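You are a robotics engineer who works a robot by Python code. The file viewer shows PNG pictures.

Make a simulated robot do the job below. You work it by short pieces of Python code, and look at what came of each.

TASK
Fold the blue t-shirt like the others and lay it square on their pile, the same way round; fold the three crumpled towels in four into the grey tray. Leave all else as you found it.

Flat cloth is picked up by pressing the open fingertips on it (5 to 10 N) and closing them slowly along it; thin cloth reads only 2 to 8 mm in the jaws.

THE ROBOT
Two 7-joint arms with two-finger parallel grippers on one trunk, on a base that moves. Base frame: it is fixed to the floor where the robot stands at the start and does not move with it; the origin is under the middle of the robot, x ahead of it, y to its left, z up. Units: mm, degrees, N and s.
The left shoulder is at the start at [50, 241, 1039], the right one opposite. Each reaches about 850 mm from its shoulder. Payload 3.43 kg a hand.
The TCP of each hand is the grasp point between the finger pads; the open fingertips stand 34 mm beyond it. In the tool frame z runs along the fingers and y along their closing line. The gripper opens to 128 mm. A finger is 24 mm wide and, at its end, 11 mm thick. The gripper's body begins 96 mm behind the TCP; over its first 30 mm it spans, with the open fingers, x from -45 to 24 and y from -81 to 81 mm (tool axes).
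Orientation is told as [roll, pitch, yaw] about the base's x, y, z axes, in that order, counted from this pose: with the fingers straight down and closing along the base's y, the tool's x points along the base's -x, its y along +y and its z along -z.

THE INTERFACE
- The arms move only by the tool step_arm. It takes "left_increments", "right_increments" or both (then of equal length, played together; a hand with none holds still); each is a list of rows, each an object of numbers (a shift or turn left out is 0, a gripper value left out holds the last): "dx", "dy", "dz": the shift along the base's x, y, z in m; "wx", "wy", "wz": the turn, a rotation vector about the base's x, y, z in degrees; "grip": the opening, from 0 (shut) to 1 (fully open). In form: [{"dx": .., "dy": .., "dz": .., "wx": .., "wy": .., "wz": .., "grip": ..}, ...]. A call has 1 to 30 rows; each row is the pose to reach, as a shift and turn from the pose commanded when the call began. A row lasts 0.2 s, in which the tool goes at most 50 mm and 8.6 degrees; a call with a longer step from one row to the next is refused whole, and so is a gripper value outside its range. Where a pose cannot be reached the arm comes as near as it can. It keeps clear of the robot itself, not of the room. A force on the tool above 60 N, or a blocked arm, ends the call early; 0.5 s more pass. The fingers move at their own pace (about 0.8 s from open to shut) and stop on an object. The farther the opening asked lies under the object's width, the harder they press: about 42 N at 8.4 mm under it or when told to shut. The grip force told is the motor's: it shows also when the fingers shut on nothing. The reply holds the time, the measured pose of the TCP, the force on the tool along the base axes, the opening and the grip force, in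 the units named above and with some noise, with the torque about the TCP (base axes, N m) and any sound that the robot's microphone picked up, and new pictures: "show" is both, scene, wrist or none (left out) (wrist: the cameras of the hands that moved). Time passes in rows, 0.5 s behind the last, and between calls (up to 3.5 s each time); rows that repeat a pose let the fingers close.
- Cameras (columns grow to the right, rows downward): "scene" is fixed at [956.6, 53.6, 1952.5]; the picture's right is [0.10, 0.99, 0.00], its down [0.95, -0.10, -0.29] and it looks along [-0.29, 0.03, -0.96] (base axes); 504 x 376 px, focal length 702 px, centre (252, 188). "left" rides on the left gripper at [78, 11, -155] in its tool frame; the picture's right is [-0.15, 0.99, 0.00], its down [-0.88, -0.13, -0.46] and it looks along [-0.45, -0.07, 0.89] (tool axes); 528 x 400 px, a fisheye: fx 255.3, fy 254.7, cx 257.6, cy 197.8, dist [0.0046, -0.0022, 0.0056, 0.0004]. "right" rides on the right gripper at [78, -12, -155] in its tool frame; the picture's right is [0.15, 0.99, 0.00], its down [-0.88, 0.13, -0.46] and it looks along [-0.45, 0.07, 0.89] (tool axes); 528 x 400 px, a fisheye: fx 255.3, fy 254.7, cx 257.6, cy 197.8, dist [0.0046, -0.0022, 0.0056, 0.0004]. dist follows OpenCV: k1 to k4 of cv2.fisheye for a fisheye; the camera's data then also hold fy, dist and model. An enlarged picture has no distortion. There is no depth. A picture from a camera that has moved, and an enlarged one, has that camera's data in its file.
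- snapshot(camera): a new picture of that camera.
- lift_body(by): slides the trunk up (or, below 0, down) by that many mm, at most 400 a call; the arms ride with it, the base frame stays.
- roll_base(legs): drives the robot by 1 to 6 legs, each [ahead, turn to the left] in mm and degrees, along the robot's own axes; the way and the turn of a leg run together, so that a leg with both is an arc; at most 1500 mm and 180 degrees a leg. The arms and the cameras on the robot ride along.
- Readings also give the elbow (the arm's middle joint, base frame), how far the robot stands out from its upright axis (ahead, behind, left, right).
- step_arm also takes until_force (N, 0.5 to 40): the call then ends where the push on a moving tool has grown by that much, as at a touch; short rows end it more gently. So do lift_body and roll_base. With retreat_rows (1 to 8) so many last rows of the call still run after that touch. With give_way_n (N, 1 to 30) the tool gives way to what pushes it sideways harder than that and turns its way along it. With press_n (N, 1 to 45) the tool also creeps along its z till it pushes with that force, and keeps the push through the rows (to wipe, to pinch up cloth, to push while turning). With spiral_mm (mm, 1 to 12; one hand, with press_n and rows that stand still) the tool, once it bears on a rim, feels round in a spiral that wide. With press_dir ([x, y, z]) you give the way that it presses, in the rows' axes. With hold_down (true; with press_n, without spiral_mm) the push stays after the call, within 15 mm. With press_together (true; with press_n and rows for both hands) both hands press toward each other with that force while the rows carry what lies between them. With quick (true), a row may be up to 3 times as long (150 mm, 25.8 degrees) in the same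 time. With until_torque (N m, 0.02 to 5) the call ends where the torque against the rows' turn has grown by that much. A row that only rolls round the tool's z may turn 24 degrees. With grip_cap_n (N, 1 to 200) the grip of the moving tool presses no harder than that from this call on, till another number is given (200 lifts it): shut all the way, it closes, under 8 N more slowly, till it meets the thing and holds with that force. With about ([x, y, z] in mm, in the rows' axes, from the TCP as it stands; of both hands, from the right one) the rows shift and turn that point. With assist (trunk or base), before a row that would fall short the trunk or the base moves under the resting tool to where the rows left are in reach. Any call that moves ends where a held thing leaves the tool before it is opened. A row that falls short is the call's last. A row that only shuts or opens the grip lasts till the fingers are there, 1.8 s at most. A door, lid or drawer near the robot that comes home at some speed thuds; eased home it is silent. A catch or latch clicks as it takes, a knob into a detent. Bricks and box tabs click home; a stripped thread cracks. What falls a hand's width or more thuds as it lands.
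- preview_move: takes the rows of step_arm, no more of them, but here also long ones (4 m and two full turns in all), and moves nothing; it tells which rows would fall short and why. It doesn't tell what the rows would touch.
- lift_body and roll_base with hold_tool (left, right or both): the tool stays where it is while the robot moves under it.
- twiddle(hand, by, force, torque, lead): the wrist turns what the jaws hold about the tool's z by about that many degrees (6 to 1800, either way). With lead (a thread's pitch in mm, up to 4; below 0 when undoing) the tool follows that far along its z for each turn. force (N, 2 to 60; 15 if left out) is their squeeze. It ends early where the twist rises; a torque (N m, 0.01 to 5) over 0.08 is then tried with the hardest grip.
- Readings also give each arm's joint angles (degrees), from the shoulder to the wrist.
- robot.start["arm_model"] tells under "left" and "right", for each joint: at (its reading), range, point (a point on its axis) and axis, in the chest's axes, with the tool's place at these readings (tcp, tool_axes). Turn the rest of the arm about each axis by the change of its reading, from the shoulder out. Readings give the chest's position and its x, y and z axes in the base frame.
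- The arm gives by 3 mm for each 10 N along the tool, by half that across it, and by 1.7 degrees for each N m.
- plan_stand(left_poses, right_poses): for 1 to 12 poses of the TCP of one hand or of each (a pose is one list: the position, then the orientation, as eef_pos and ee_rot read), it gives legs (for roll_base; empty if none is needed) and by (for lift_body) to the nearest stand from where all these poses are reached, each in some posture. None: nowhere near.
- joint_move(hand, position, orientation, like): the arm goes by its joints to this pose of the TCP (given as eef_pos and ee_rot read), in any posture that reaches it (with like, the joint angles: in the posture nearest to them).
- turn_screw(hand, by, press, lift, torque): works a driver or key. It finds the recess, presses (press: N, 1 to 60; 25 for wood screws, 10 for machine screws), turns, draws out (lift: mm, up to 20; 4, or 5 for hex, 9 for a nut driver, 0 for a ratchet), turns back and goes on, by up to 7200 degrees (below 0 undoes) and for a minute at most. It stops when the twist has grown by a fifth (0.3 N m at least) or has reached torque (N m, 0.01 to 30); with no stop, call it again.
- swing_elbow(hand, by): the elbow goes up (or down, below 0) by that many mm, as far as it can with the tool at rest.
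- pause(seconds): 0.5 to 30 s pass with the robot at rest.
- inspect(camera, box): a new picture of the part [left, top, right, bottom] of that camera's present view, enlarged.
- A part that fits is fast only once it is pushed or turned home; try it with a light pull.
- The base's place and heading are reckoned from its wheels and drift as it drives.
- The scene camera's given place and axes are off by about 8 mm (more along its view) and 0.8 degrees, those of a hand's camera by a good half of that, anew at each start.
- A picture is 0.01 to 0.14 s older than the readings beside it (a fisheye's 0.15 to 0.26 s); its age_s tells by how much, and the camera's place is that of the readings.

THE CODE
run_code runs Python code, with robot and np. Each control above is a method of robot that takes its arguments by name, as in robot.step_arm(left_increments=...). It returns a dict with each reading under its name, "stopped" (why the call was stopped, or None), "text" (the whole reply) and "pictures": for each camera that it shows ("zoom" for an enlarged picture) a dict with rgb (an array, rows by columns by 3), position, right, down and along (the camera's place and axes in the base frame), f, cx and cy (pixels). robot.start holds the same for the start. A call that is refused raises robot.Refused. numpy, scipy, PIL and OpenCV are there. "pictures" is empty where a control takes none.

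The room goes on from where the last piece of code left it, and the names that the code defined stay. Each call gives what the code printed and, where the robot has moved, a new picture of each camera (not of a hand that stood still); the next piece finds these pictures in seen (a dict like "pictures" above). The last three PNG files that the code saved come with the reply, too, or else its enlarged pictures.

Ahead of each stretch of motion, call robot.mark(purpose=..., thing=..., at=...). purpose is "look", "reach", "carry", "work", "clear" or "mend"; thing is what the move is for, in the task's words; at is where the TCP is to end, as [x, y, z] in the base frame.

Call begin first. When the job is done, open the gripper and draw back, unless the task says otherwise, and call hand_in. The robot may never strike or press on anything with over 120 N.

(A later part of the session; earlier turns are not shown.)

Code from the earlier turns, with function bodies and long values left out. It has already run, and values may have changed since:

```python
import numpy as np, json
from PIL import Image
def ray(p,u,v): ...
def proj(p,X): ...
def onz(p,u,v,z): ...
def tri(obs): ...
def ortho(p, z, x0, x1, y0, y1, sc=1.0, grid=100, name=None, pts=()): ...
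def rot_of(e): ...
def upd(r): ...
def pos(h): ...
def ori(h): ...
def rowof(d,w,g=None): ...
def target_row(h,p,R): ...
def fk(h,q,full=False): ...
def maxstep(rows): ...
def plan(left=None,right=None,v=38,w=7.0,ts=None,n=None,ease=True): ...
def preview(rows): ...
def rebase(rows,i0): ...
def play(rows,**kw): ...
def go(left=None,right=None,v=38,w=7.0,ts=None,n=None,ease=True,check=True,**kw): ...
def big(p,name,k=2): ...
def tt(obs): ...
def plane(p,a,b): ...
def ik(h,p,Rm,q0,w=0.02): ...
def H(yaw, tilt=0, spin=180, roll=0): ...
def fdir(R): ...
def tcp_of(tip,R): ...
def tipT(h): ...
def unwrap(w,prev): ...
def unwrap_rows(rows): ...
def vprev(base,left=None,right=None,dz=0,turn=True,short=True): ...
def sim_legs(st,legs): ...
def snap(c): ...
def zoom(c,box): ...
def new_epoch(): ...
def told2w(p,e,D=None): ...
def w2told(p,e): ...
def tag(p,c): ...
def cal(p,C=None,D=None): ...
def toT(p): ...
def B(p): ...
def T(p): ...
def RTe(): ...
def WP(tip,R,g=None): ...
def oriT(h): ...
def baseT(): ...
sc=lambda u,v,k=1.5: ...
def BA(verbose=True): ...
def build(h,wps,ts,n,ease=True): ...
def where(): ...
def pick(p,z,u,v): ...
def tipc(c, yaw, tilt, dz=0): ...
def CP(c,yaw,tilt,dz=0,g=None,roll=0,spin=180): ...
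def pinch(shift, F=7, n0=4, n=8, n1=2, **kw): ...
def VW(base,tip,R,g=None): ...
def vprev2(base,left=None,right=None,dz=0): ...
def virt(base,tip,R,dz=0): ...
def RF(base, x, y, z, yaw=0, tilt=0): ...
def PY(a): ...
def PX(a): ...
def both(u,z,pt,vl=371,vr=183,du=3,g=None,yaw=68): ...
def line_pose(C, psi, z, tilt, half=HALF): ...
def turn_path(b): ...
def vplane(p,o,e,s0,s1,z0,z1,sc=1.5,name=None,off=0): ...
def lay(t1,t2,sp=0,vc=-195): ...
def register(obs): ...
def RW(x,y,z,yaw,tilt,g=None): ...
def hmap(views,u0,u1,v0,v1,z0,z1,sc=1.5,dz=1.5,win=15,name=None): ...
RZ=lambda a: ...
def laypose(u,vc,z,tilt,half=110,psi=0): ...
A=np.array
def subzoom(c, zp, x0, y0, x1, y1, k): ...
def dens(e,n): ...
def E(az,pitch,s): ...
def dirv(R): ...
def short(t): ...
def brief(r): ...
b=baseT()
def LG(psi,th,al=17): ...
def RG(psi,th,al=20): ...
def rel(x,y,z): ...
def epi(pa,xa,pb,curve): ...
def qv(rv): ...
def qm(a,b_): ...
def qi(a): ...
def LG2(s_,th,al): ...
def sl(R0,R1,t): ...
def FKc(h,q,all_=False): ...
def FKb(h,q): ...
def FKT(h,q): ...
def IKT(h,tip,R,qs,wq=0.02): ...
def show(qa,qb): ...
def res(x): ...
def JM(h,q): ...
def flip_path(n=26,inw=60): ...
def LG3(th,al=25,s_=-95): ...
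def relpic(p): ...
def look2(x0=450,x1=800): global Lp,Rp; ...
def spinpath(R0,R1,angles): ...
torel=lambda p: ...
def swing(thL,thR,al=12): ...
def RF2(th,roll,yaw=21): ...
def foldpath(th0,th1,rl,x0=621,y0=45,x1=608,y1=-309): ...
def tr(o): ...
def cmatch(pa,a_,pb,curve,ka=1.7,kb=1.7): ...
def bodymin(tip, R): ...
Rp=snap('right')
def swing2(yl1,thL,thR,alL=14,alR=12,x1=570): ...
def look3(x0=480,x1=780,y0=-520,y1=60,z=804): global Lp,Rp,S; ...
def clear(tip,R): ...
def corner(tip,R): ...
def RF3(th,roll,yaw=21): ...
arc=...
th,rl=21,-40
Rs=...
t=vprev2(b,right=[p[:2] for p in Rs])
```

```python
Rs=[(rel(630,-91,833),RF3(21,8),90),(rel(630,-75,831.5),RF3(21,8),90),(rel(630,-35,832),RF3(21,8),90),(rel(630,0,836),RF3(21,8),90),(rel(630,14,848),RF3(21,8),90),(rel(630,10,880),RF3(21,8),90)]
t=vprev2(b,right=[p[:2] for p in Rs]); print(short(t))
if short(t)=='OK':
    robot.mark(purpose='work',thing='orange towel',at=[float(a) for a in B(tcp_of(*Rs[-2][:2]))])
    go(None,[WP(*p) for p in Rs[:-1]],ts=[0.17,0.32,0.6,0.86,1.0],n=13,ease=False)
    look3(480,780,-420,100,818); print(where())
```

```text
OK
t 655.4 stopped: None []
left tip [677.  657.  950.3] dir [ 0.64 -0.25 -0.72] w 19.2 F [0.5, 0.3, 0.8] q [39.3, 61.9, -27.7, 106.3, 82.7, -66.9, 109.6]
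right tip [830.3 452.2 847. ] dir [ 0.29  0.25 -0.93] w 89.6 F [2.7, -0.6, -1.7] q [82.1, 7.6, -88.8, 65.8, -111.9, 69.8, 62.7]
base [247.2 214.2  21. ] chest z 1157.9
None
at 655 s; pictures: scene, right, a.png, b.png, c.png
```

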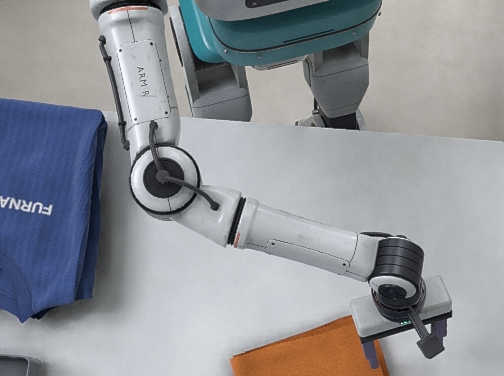

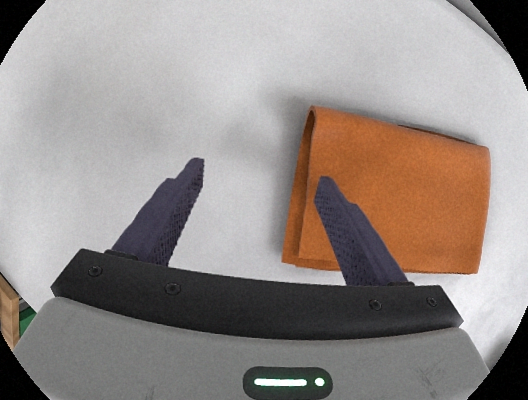

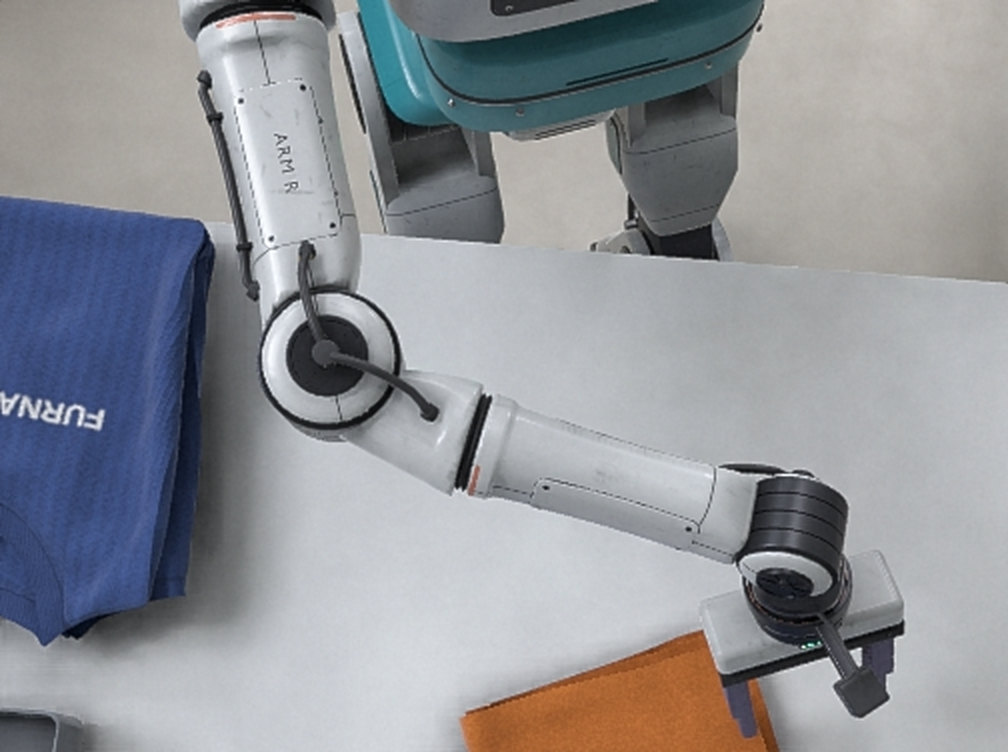

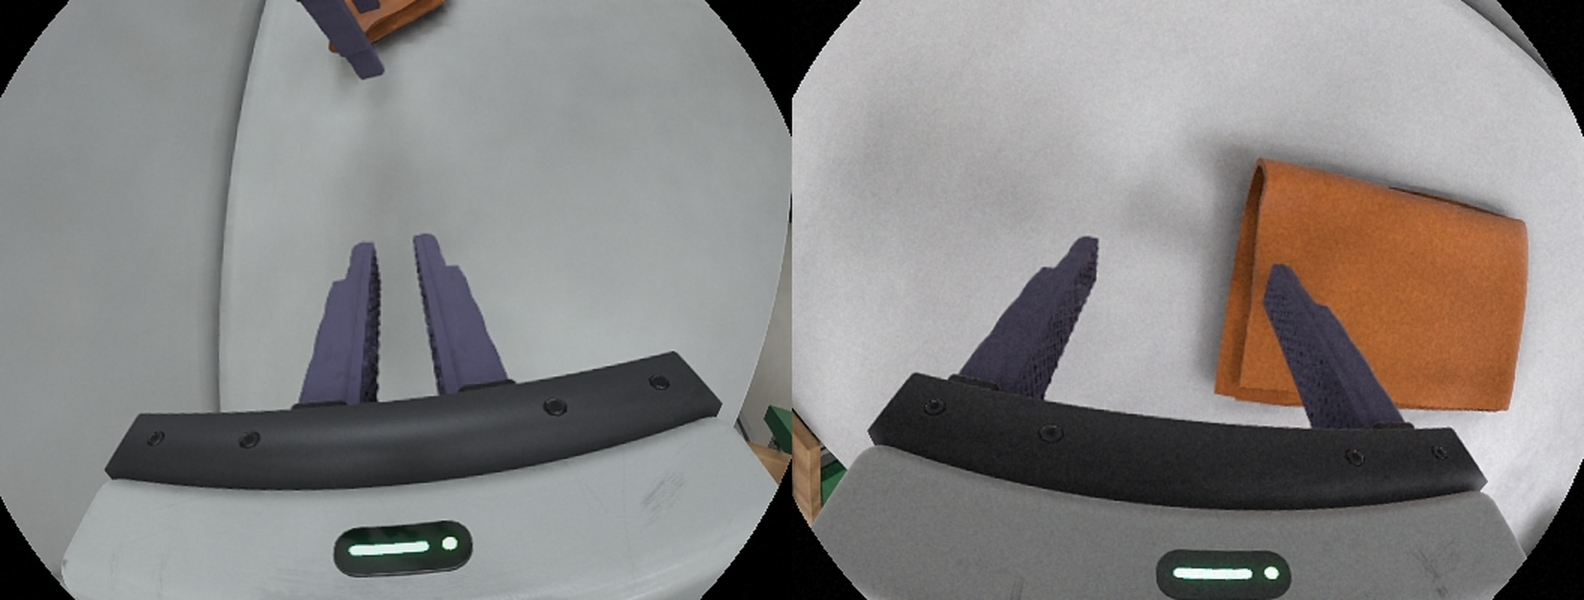

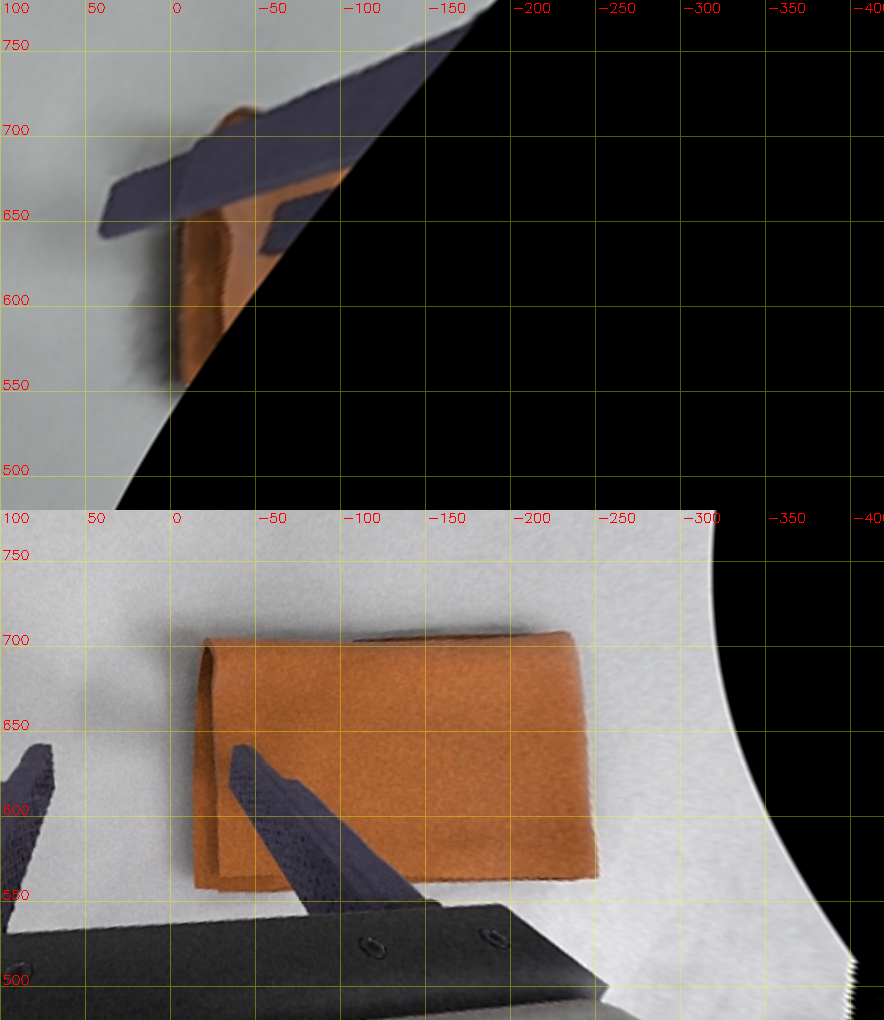

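```python
Rc=RF2(34,11,23)
Rs=[(rel(632,-15,875),sl(oriT('right'),Rc,0.2),80),(rel(637,-130,885),sl(oriT('right'),Rc,0.7),60),(rel(640,-222,848),Rc,54)]
car=[((985,75,852),RF2(34,11,16)),((1012,0,900),RF2(35,11,10)),((1033,-80,935),RF2(36,10,4)),((1036,-165,945),RF2(38,9,1)),((1033,-235,945),RF2(40,8,0)),((1030,-280,928),RF2(41,6,0)),((1028,-332,902),RF2(42,4,0)),((1027,-340,888),RF2(44,3,0))]
t=vprev2(b,right=[p[:2] for p in Rs]+[(rel(640,-205,820),Rc)]+[(A(p),R) for p,R in car]); print(short(t)); print(rel(640,-205,820))
if short(t)=='OK':
    robot.mark(purpose='reach',thing='orange towel',at=[float(a) for a in B(tcp_of(rel(640,-222,820),Rc))])
    go(None,[WP(*p) for p in Rs])
    look3(480,780,-420,100,814); print(where())
```

```text
OK
[918.13560171 252.14381589 820.        ]
t 657.7 stopped: None []
left tip [677.  657.1 950.2] dir [ 0.64 -0.25 -0.72] w 19.2 F [0.9, 0.5, 0.7] q [39.3, 61.9, -27.7, 106.3, 82.7, -66.9, 109.6]
right tip [924.6 236.  848. ] dir [ 0.43  0.39 -0.82] w 54.8 F [2.1, -3.0, -1.0] q [76.9, 49.4, -87.7, 91.8, -114.7, 50.2, 43.9]
base [247.2 214.2  21. ] chest z 1158.0
None
at 658 s; pictures: scene, right, a.png, b.png, c.png
```

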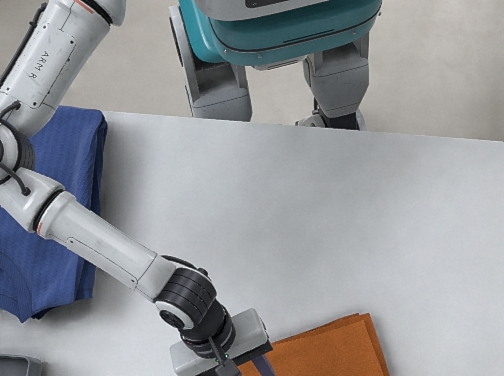

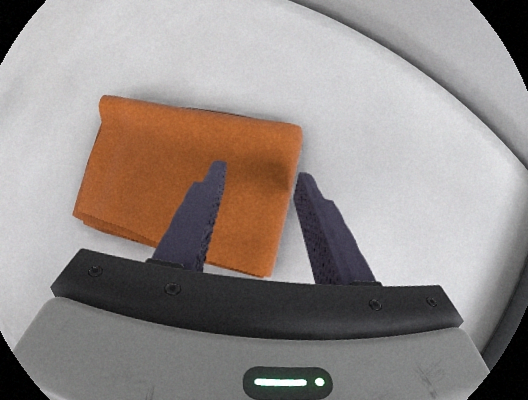

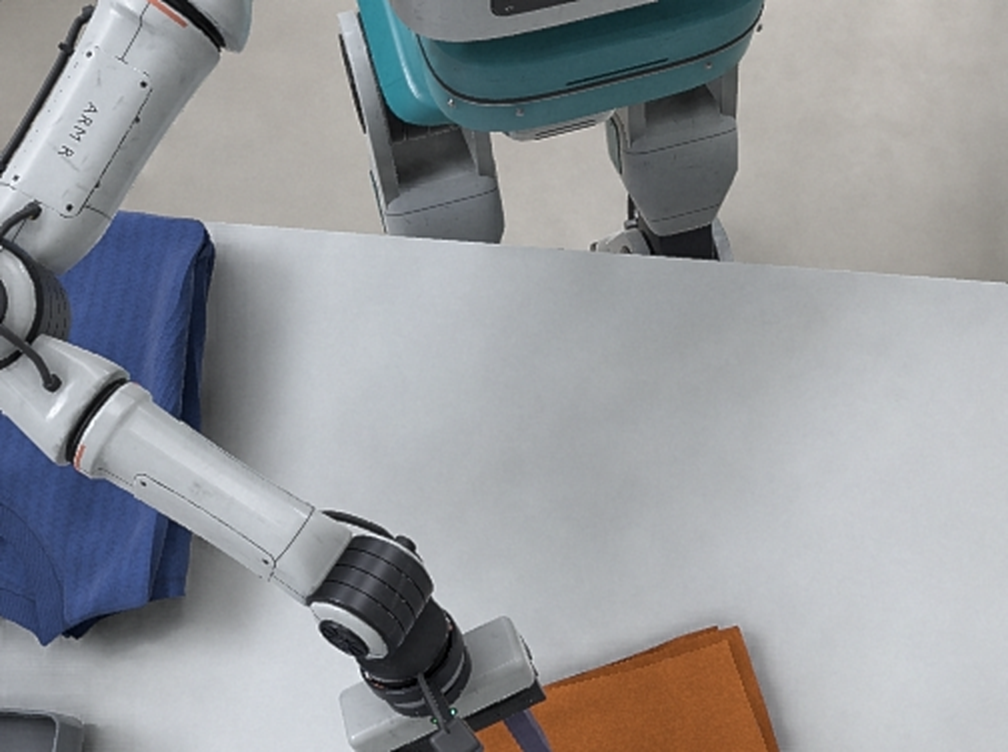

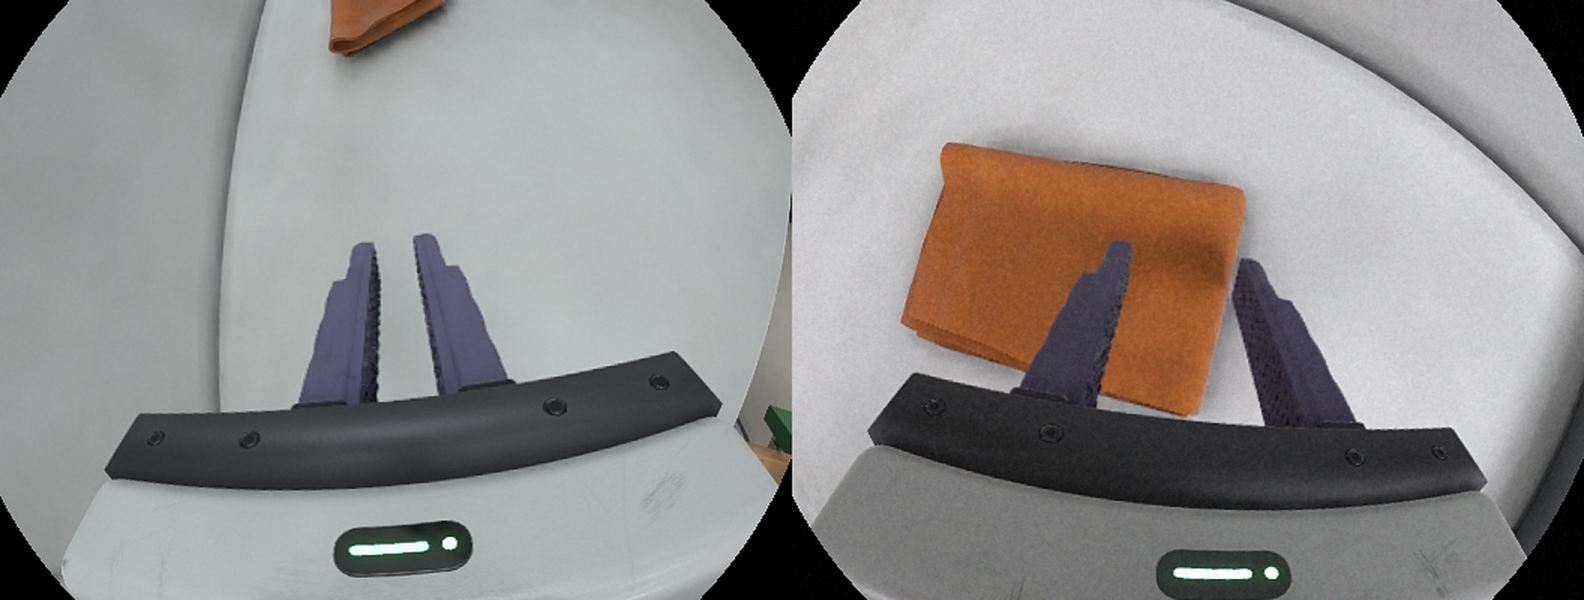

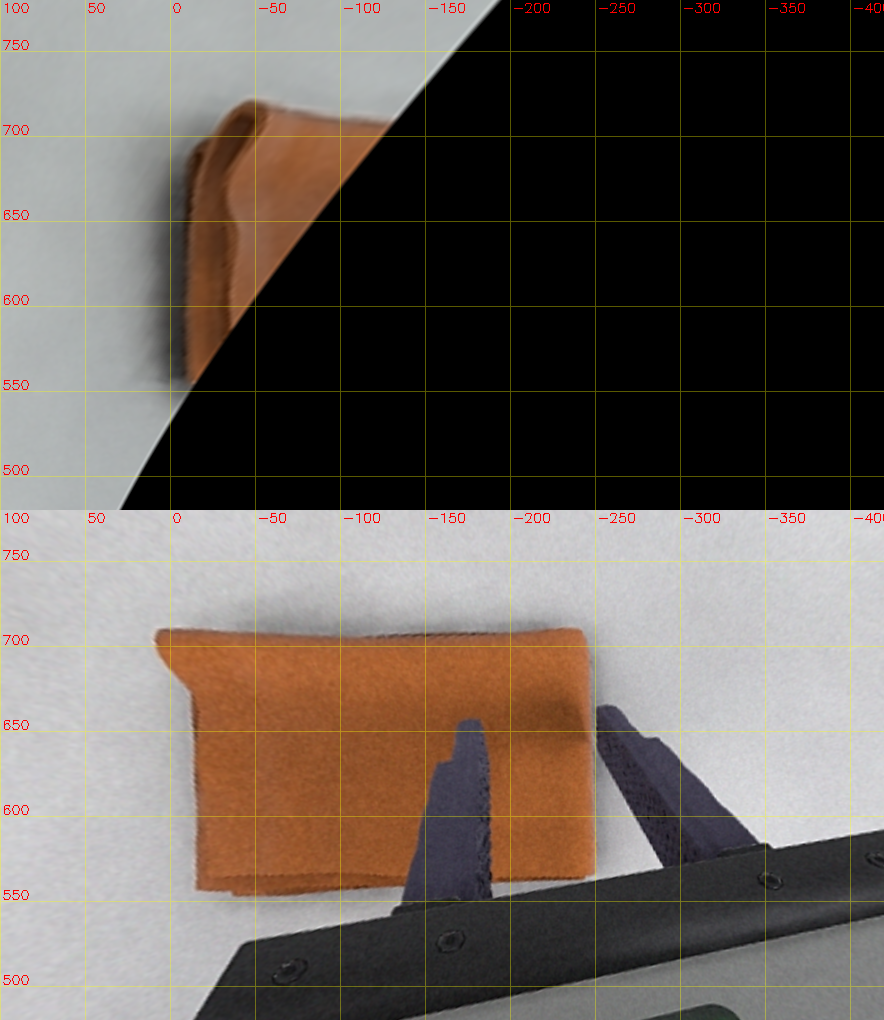

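```python
robot.mark(purpose='reach',thing='orange towel',at=[float(a) for a in B(tcp_of(rel(640,-206,819),Rc))])
go(None,[WP(rel(640,-227,836),Rc,54),WP(rel(640,-227,821),Rc,54)],n=3,ease=False)
e2=np.array([-np.sin(np.radians(23)),np.cos(np.radians(23))])
r=pinch({'right':tuple(e2*21)},F=5,n0=3,n=8,n1=3)
print(where(), torel(tipT('right')).round())
Z=zoom('right',[120,70,360,250]); big(Z,'a.png',1.6)
```

```text
t 658.7 stopped: None []
t 661.6 stopped: None []
left tip [676.5 657.  950.6] dir [ 0.64 -0.25 -0.72] w 19.2 F [0.7, 0.5, 0.7] q [39.3, 61.9, -27.7, 106.3, 82.6, -66.9, 109.6]
right tip [918.2 251.3 818.6] dir [ 0.44  0.39 -0.81] w 10.8 F [5.5, -4.2, 5.7] q [74.5, 46.7, -89.9, 90.7, -120.0, 47.3, 48.6]
base [247.2 214.2  21. ] chest z 1158.1
None [ 640. -206.  819.]
at 662 s; pictures: scene, right, a.png
```

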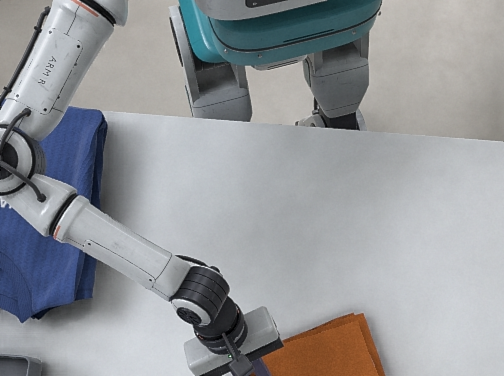

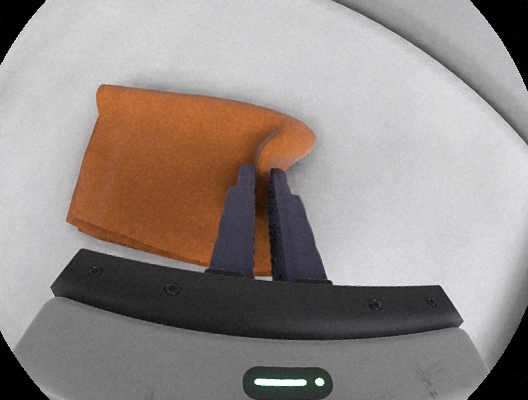

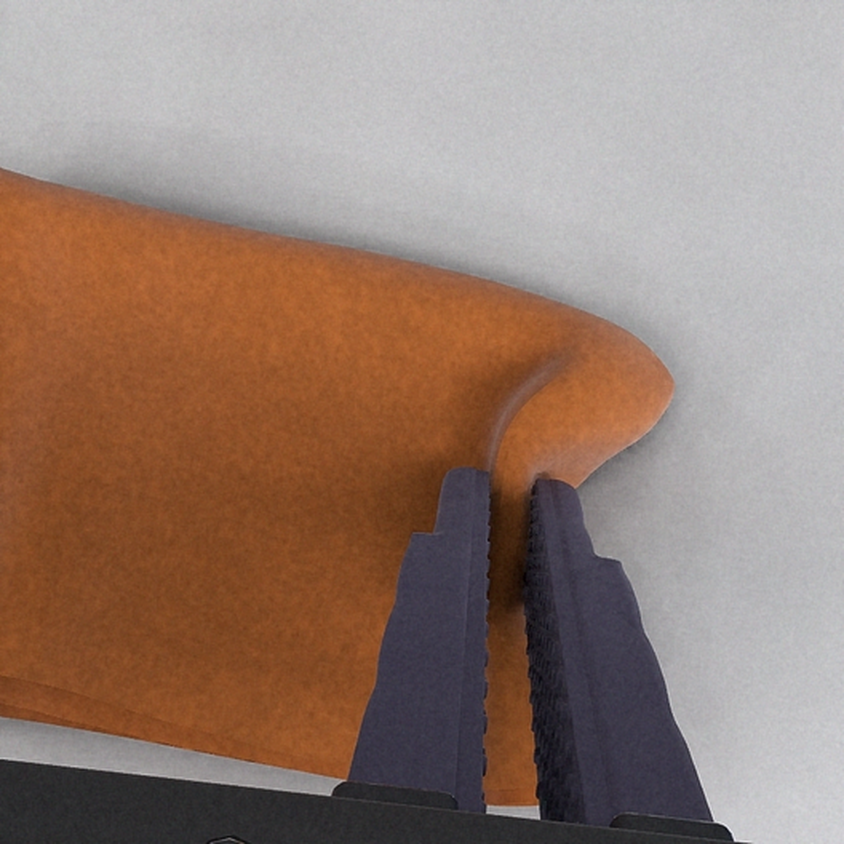

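```python
car=[((940,200,830),RF2(34,11,21)),((990,78,854),RF2(34,11,15)),((1018,0,900),RF2(35,11,9)),((1035,-80,932),RF2(36,10,3)),((1037,-165,943),RF2(38,9,0)),((1034,-235,942),RF2(40,8,0))]
Rs=[(A(p),R) for p,R in car]
t=vprev2(b,right=Rs); print(short(t),[clear(*p) for p in Rs])
def lookT(z=860,name='c.png'):
    global Rp
    Rp=snap('right'); big(Rp,'b.png',2); Image.fromarray(ortho(toT(Rp),z,860,1210,-450,50,2,50)).save(name)
if short(t)=='OK':
    robot.mark(purpose='carry',thing='orange towel',at=[float(a) for a in B(tcp_of(A([1027,-335,888]),RF2(44,3,0)))])
    go(None,[WP(*p) for p in Rs],v=24)
    lookT(865); print(where())
```

```text
OK [{'pile': 109, 'tray': 164}, {'pile': 88, 'tray': 72}, {'pile': 130, 'tray': 96}, {'pile': 159, 'tray': 128}, {'pile': 163, 'tray': 136}, {'pile': 156, 'tray': 133}]
t 666.4 stopped: None []
left tip [676.9 657.1 950.3] dir [ 0.64 -0.25 -0.72] w 19.2 F [0.9, 0.5, 1.3] q [39.4, 61.9, -27.7, 106.3, 82.7, -67.0, 109.6]
right tip [1032.7 -235.3  938.8] dir [ 0.64  0.14 -0.76] w 10.0 F [2.9, -1.5, -2.7] q [77.2, 79.2, -76.0, 57.9, -82.0, 50.5, -7.3]
base [247.2 214.2  21. ] chest z 1157.7
None
at 667 s; pictures: scene, right, b.png, c.png
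```

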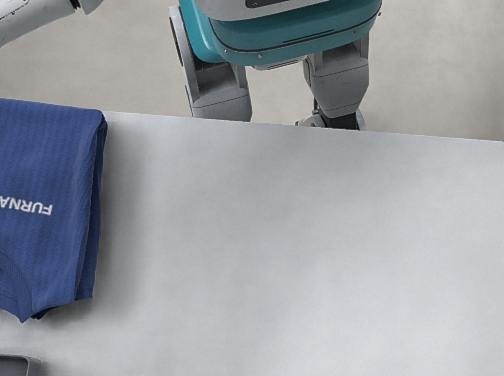

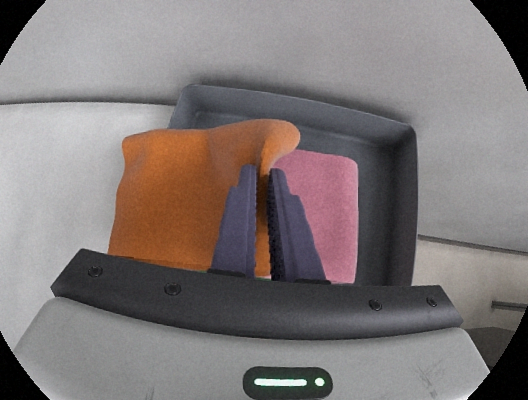

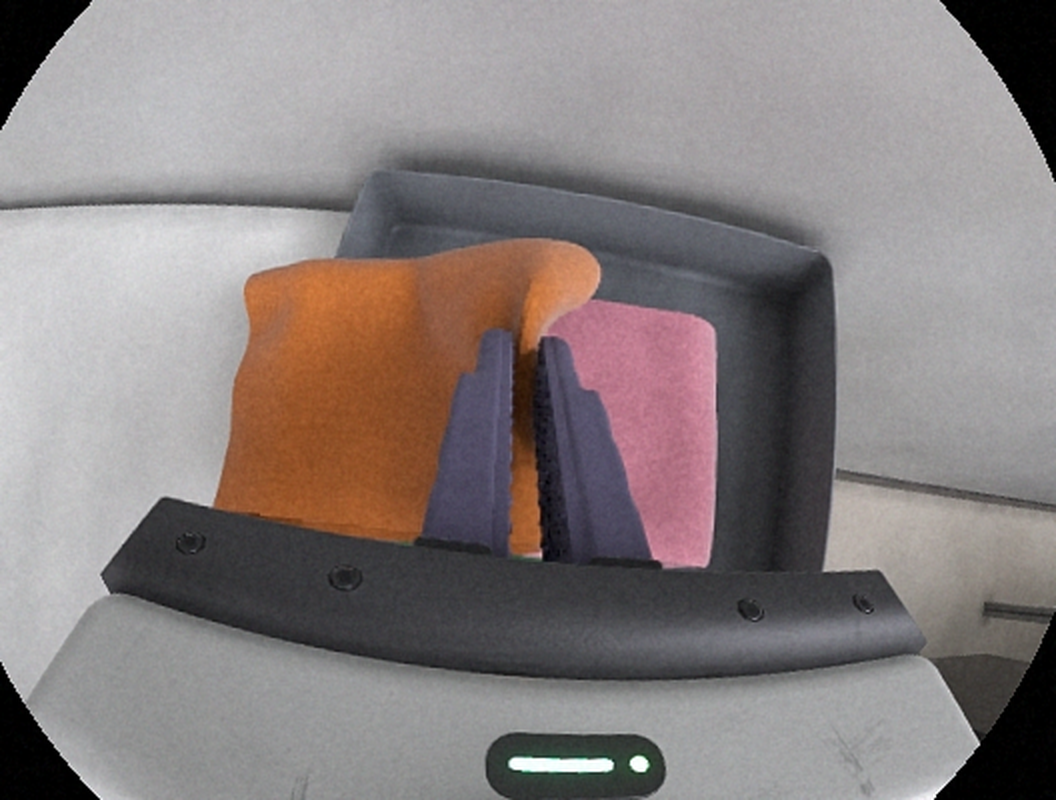

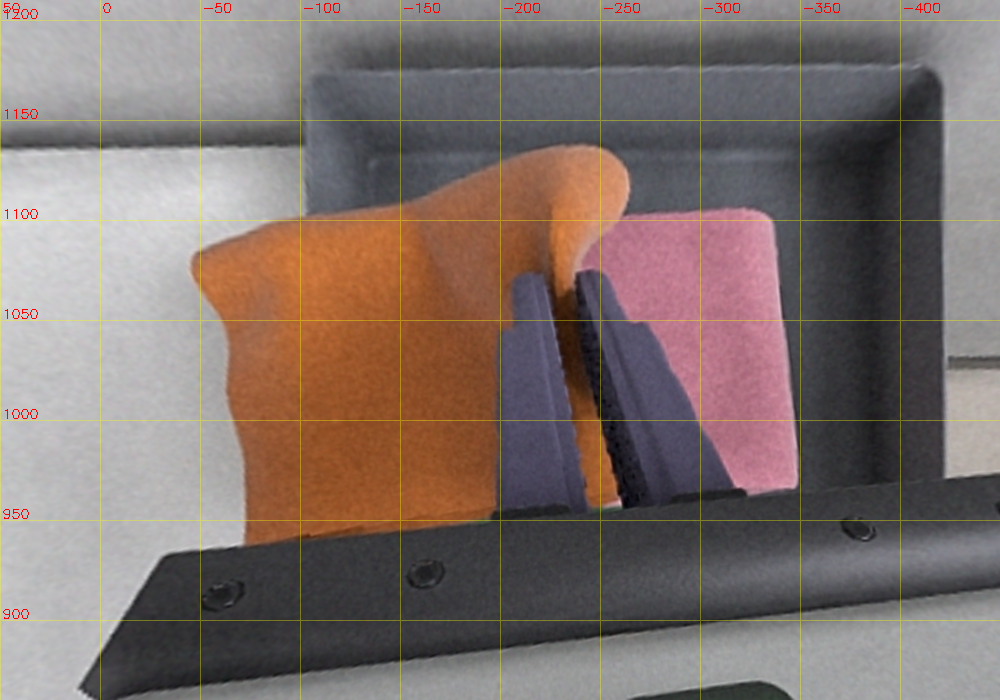

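```python
car=[((1034,-278,928),RF2(41,6,0)),((1033,-305,907),RF2(42,4,0)),((1032,-314,893),RF2(43,3,0))]
Rs=[(A(p),R) for p,R in car]
t=vprev2(b,right=Rs+[(A([1031,-325,878]),RF2(44,3,0))]); print(short(t),[clear(*p) for p in Rs])
if short(t)=='OK':
    go(None,[WP(*p) for p in Rs],v=18)
    lookT(868); print(where())
```

```text
OK [{'pile': 145, 'tray': 120}, {'pile': 125, 'tray': 99}, {'pile': 111, 'tray': 84}]
t 669.2 stopped: None []
left tip [677.  657.1 950.2] dir [ 0.64 -0.25 -0.72] w 19.2 F [1.0, 0.6, 1.6] q [39.4, 61.9, -27.7, 106.3, 82.7, -67.0, 109.6]
right tip [1032.9 -313.   892.5] dir [ 0.68  0.06 -0.73] w 10.0 F [2.7, -2.9, -2.2] q [67.7, 78.1, -74.9, 45.6, -70.9, 41.6, -22.4]
base [247.2 214.2  21. ] chest z 1157.7
None
at 669 s; pictures: scene, right, b.png, c.png
```

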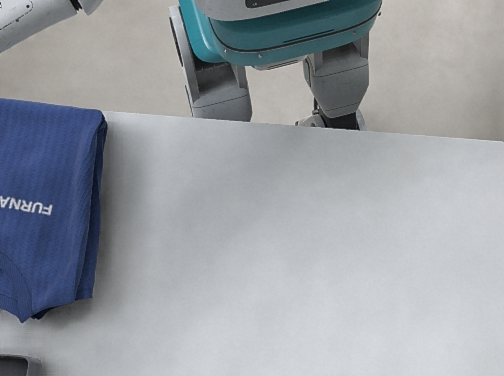

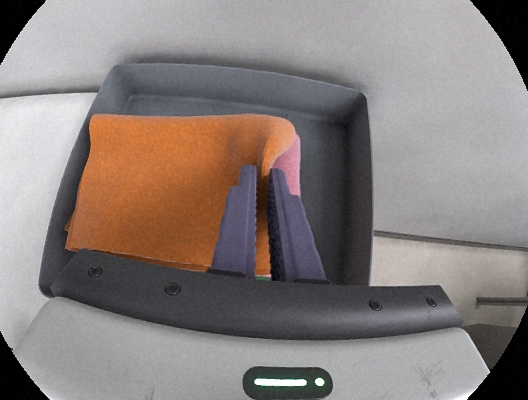

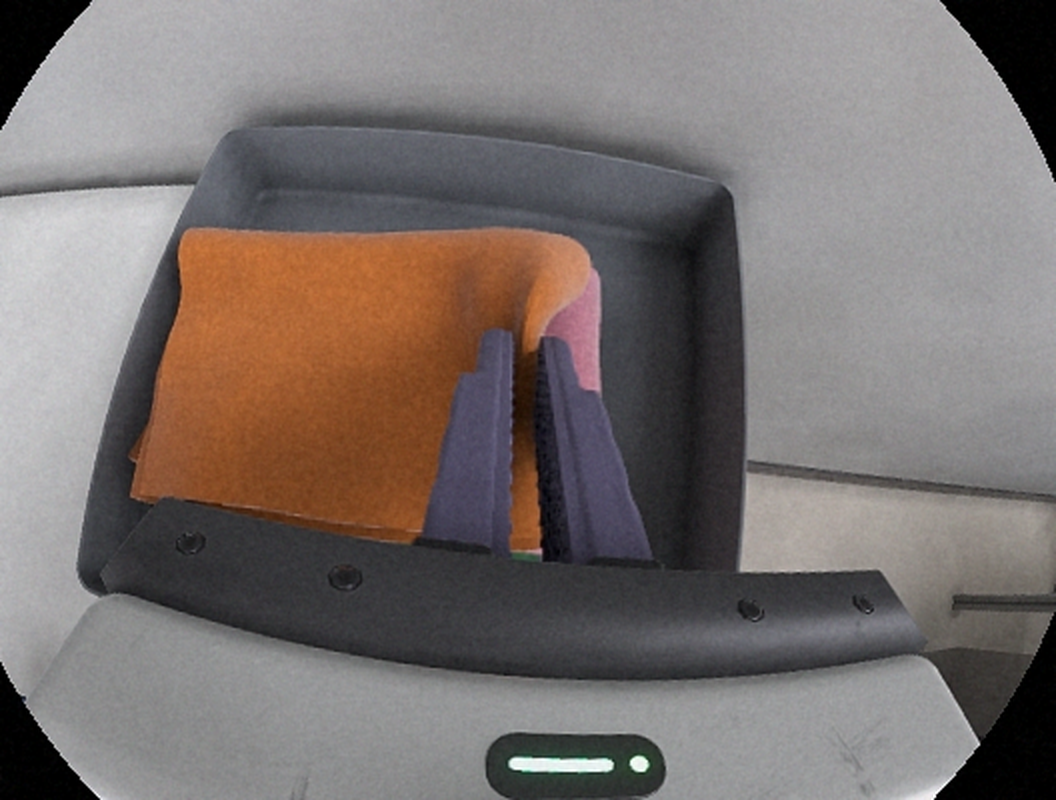

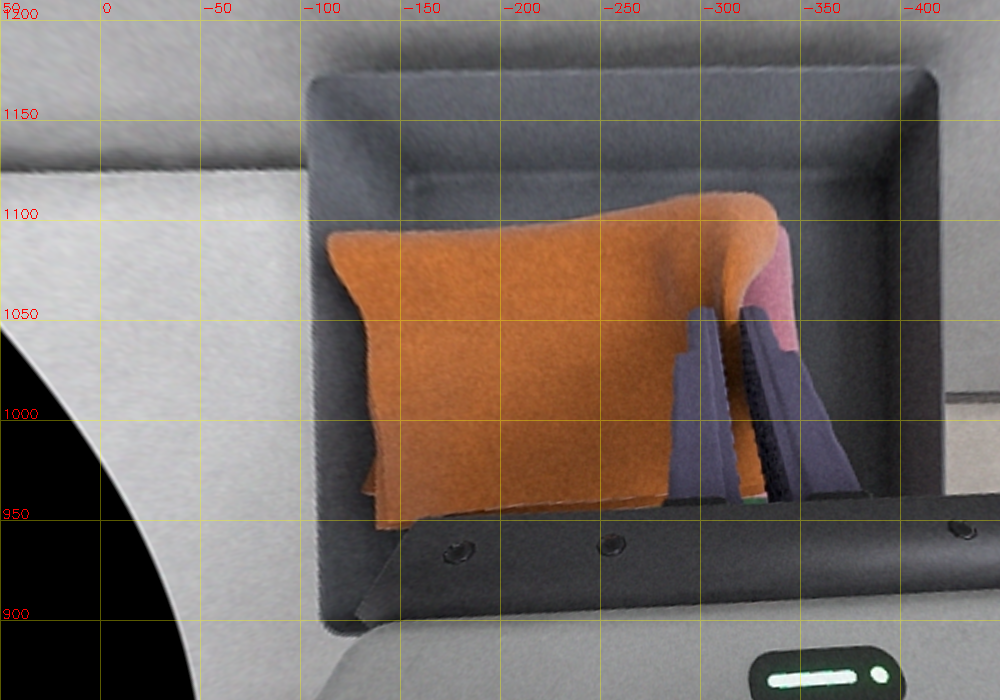

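```python
Re=RF2(44,3,0)
Rs=[(A([1032,-317,875]),Re,0),(A([1032,-324,875]),Re,25),(A([1032,-338,876]),Re,54),(A([1032,-340,877]),Re,58)]
Up=[(A([1018,-338,905]),Re,58),(A([1000,-320,945]),RF2(42,3,0),58),(A([985,-270,975]),RF2(38,0,0),58)]
t=vprev2(b,right=[p[:2] for p in Rs+Up]); print(short(t))
if short(t)=='OK':
    go(None,[WP(*p) for p in Rs],ts=[0.33,0.55,0.85,1.0],n=9,ease=False)
    lookT(868,'a.png')
    robot.mark(purpose='clear',thing='orange towel',at=[float(a) for a in B(tcp_of(*Up[-1][:2]))])
    go(None,[WP(*p) for p in Up],v=28)
    lookT(868); print(where())
```

```text
OK
t 671.3 stopped: None []
t 673.2 stopped: None []
left tip [677.1 657.1 950.3] dir [ 0.64 -0.25 -0.72] w 19.2 F [0.8, 0.6, 1.4] q [39.4, 61.9, -27.7, 106.3, 82.7, -67.0, 109.6]
right tip [ 984.9 -271.6  974.7] dir [ 0.62 -0.01 -0.79] w 57.6 F [2.2, -2.3, -0.5] q [74.2, 88.4, -67.8, 72.1, -95.9, 58.0, 5.2]
base [247.2 214.2  21. ] chest z 1157.6
None
at 673 s; pictures: scene, right, a.png, b.png, c.png
```

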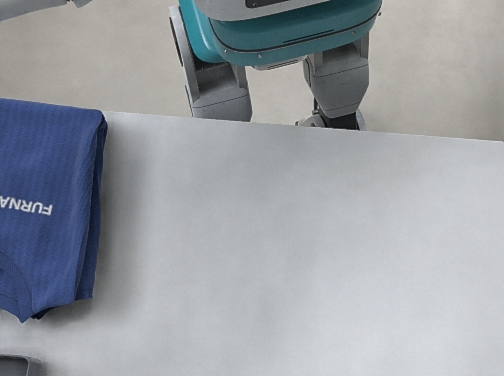

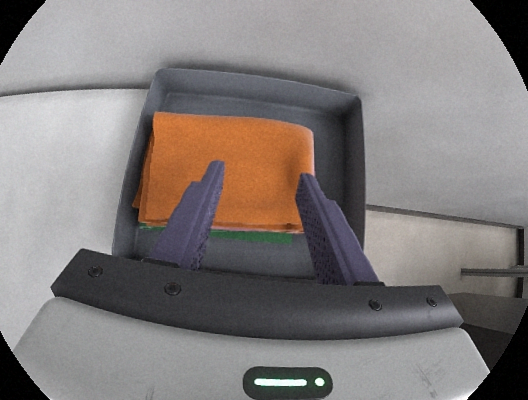

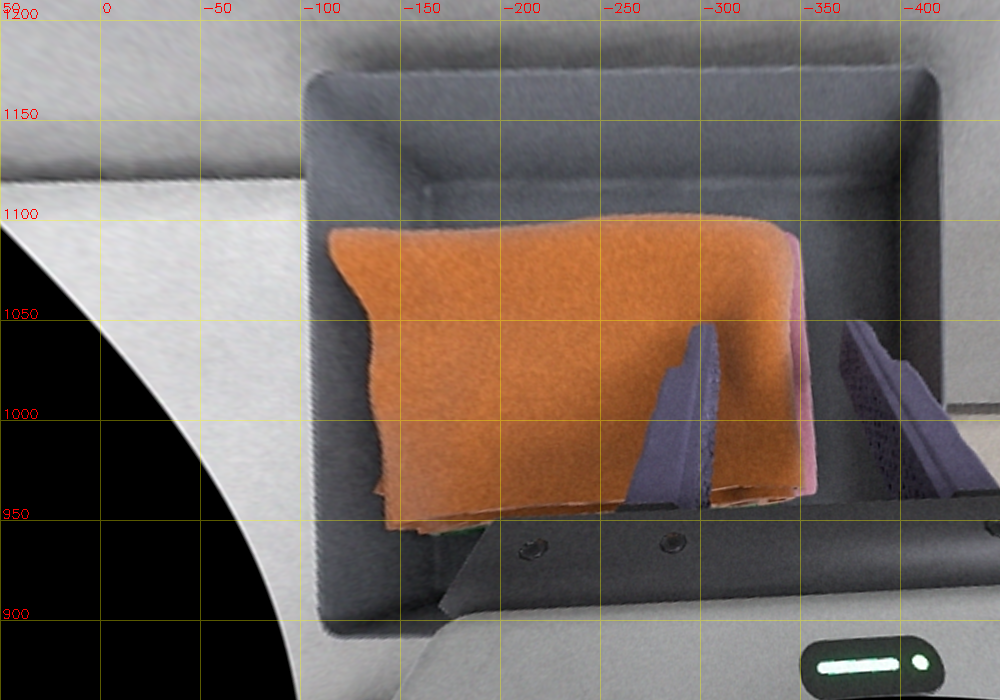

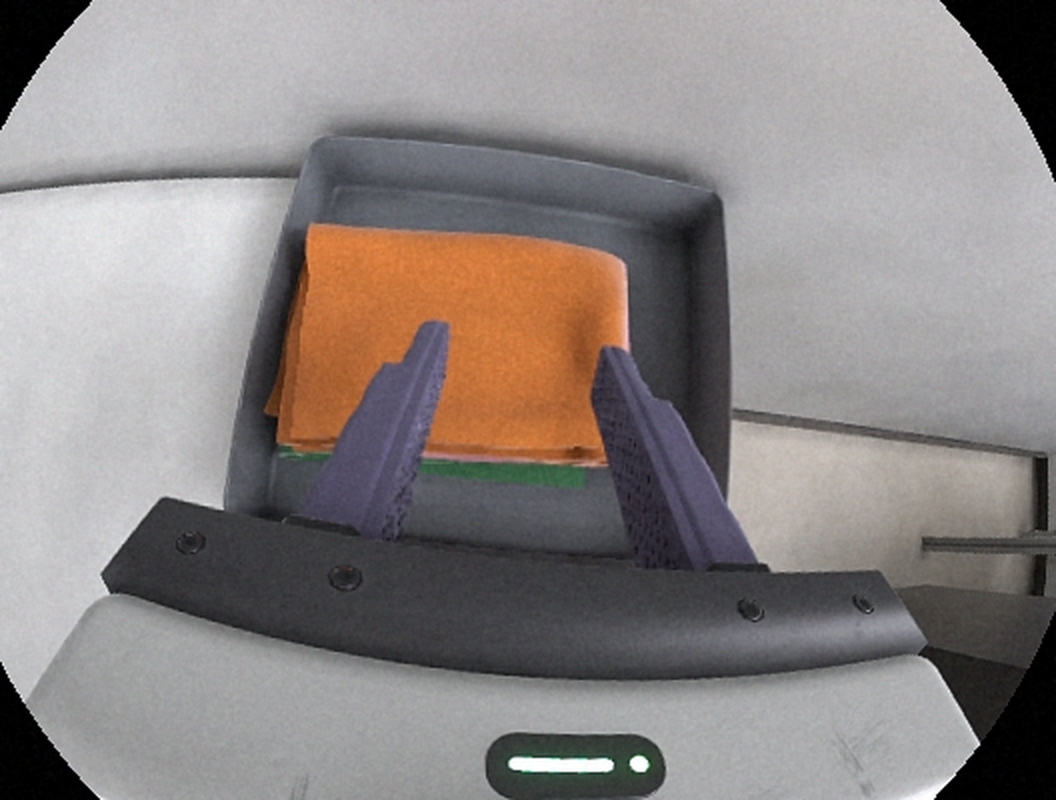

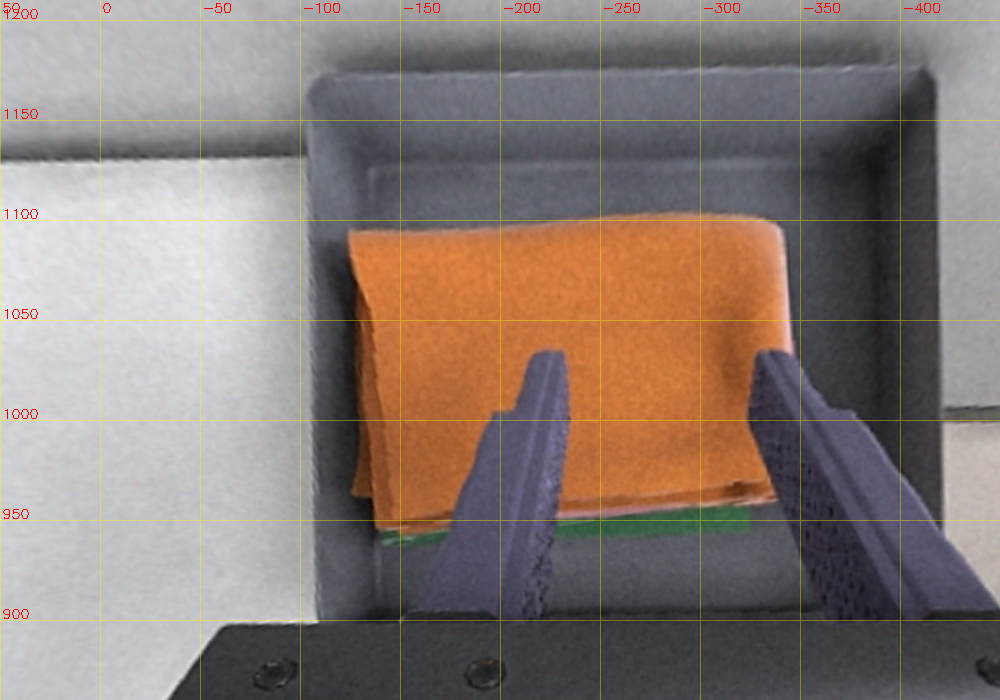

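```python
Z=zoom('right',[120,95,330,255]); big(Z,'a.png',2)
Z2=zoom('right',[230,170,330,250]); big(Z2,'b.png',1.6)
Z3=zoom('right',[115,160,215,240]); big(Z3,'c.png',1.6)
```

```text
at 673 s; pictures: a.png, b.png, c.png
```

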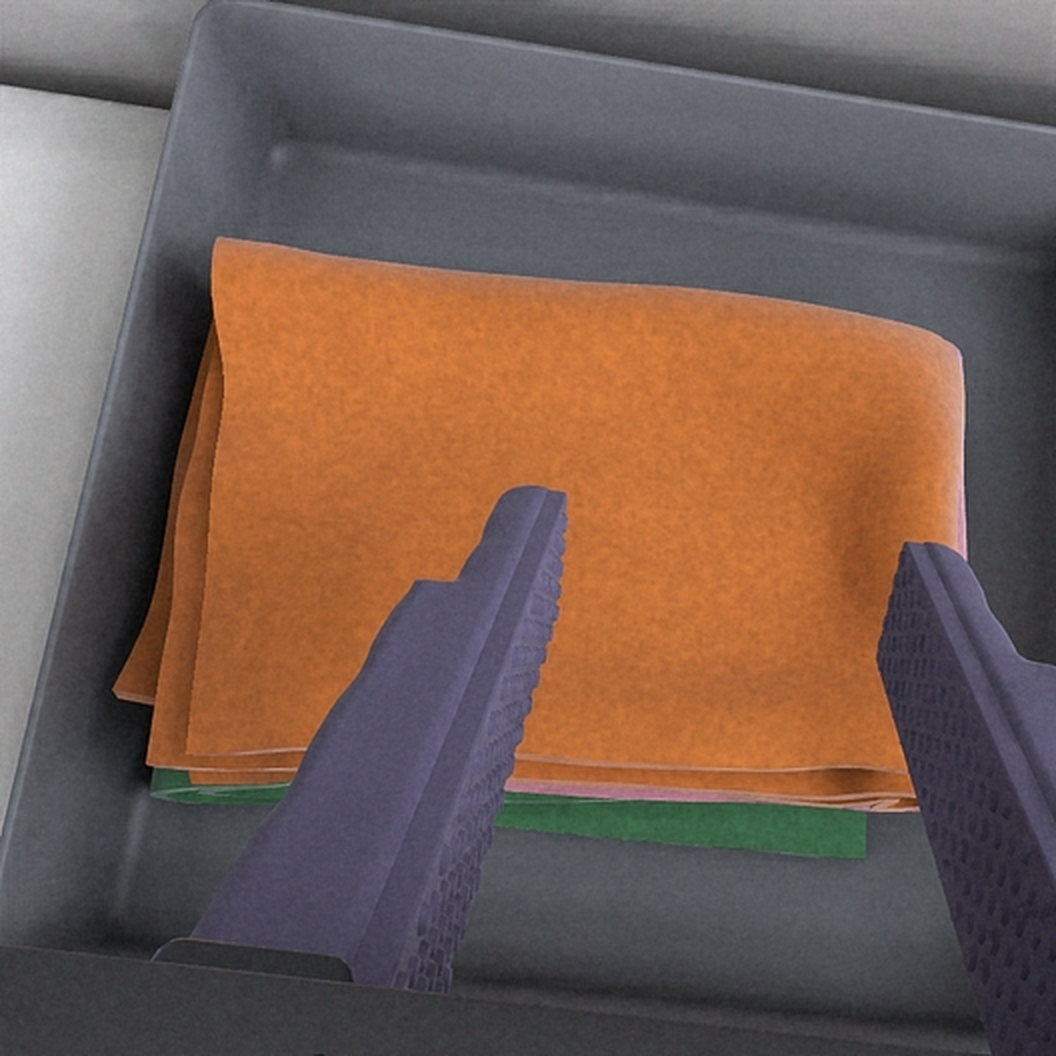

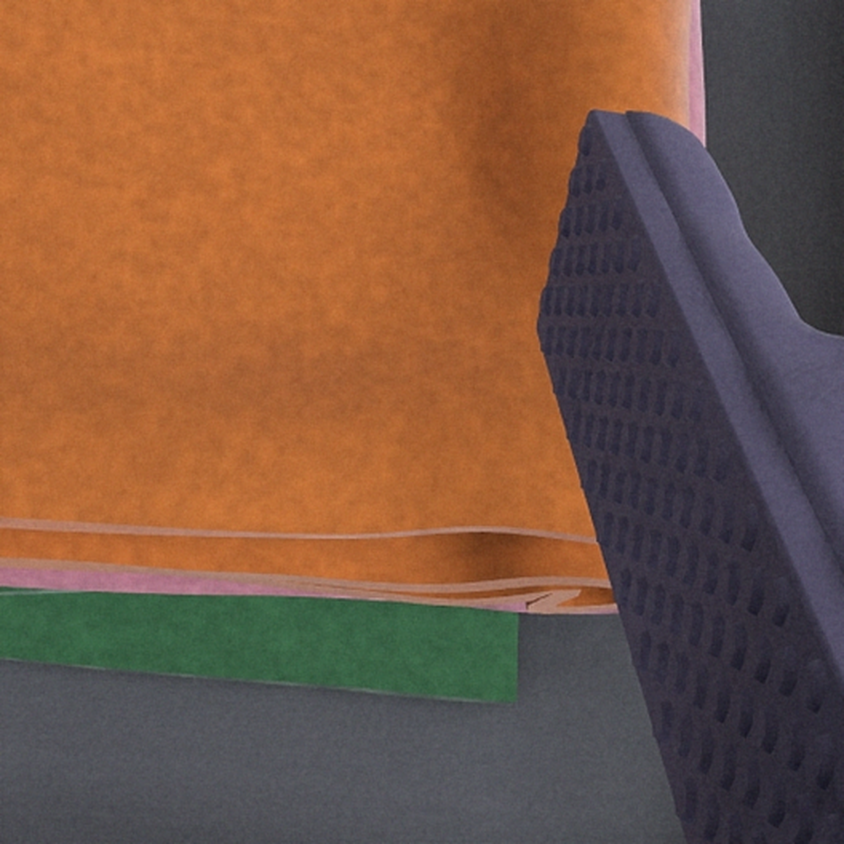

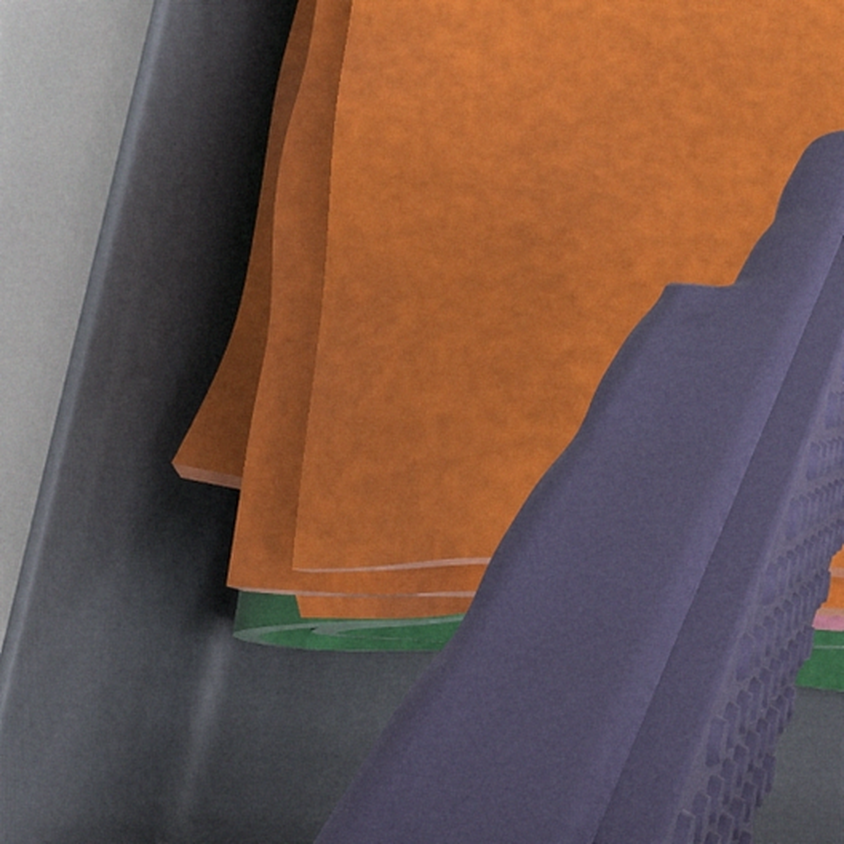

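```python
R0p=snap('right'); Z0=zoom('right',[120,95,330,255])
Up=[(A([900,-275,980]),RF2(42,0,0),80),(A([810,-280,975]),RF2(46,0,0),100)]
t=vprev2(b,right=[p[:2] for p in Up]); print(short(t),[clear(*p[:2]) for p in Up])
if short(t)=='OK':
    robot.mark(purpose='clear',thing='orange towel',at=[float(a) for a in B(tcp_of(*Up[-1][:2]))])
    go(None,[WP(*p) for p in Up],v=34)
    Rp=snap('right'); c=proj(toT(Rp),[[1030,-235,860]])[0]; print(c)
    Z=zoom('right',[c[0]-85,c[1]-65,c[0]+85,c[1]+65]); big(Z,'a.png',2.2); print(where())
```

```text
OK [{'pile': 178, 'tray': 210}, {'pile': 165, 'tray': 263}]
t 675.2 stopped: None []
[239.25724775  82.90380184]
left tip [677.  657.1 950.2] dir [ 0.64 -0.25 -0.72] w 19.2 F [-0.3, 1.6, 1.1] q [39.3, 61.9, -27.7, 106.3, 82.6, -66.9, 109.5]
right tip [ 809.4 -279.2  975.5] dir [ 0.72  0.01 -0.69] w 100.8 F [3.9, -3.1, -1.1] q [74.3, 128.0, -83.6, 113.4, -90.9, 34.7, 10.9]
base [247.2 214.2  21. ] chest z 1158.4
None
at 675 s; pictures: scene, right, a.png
```

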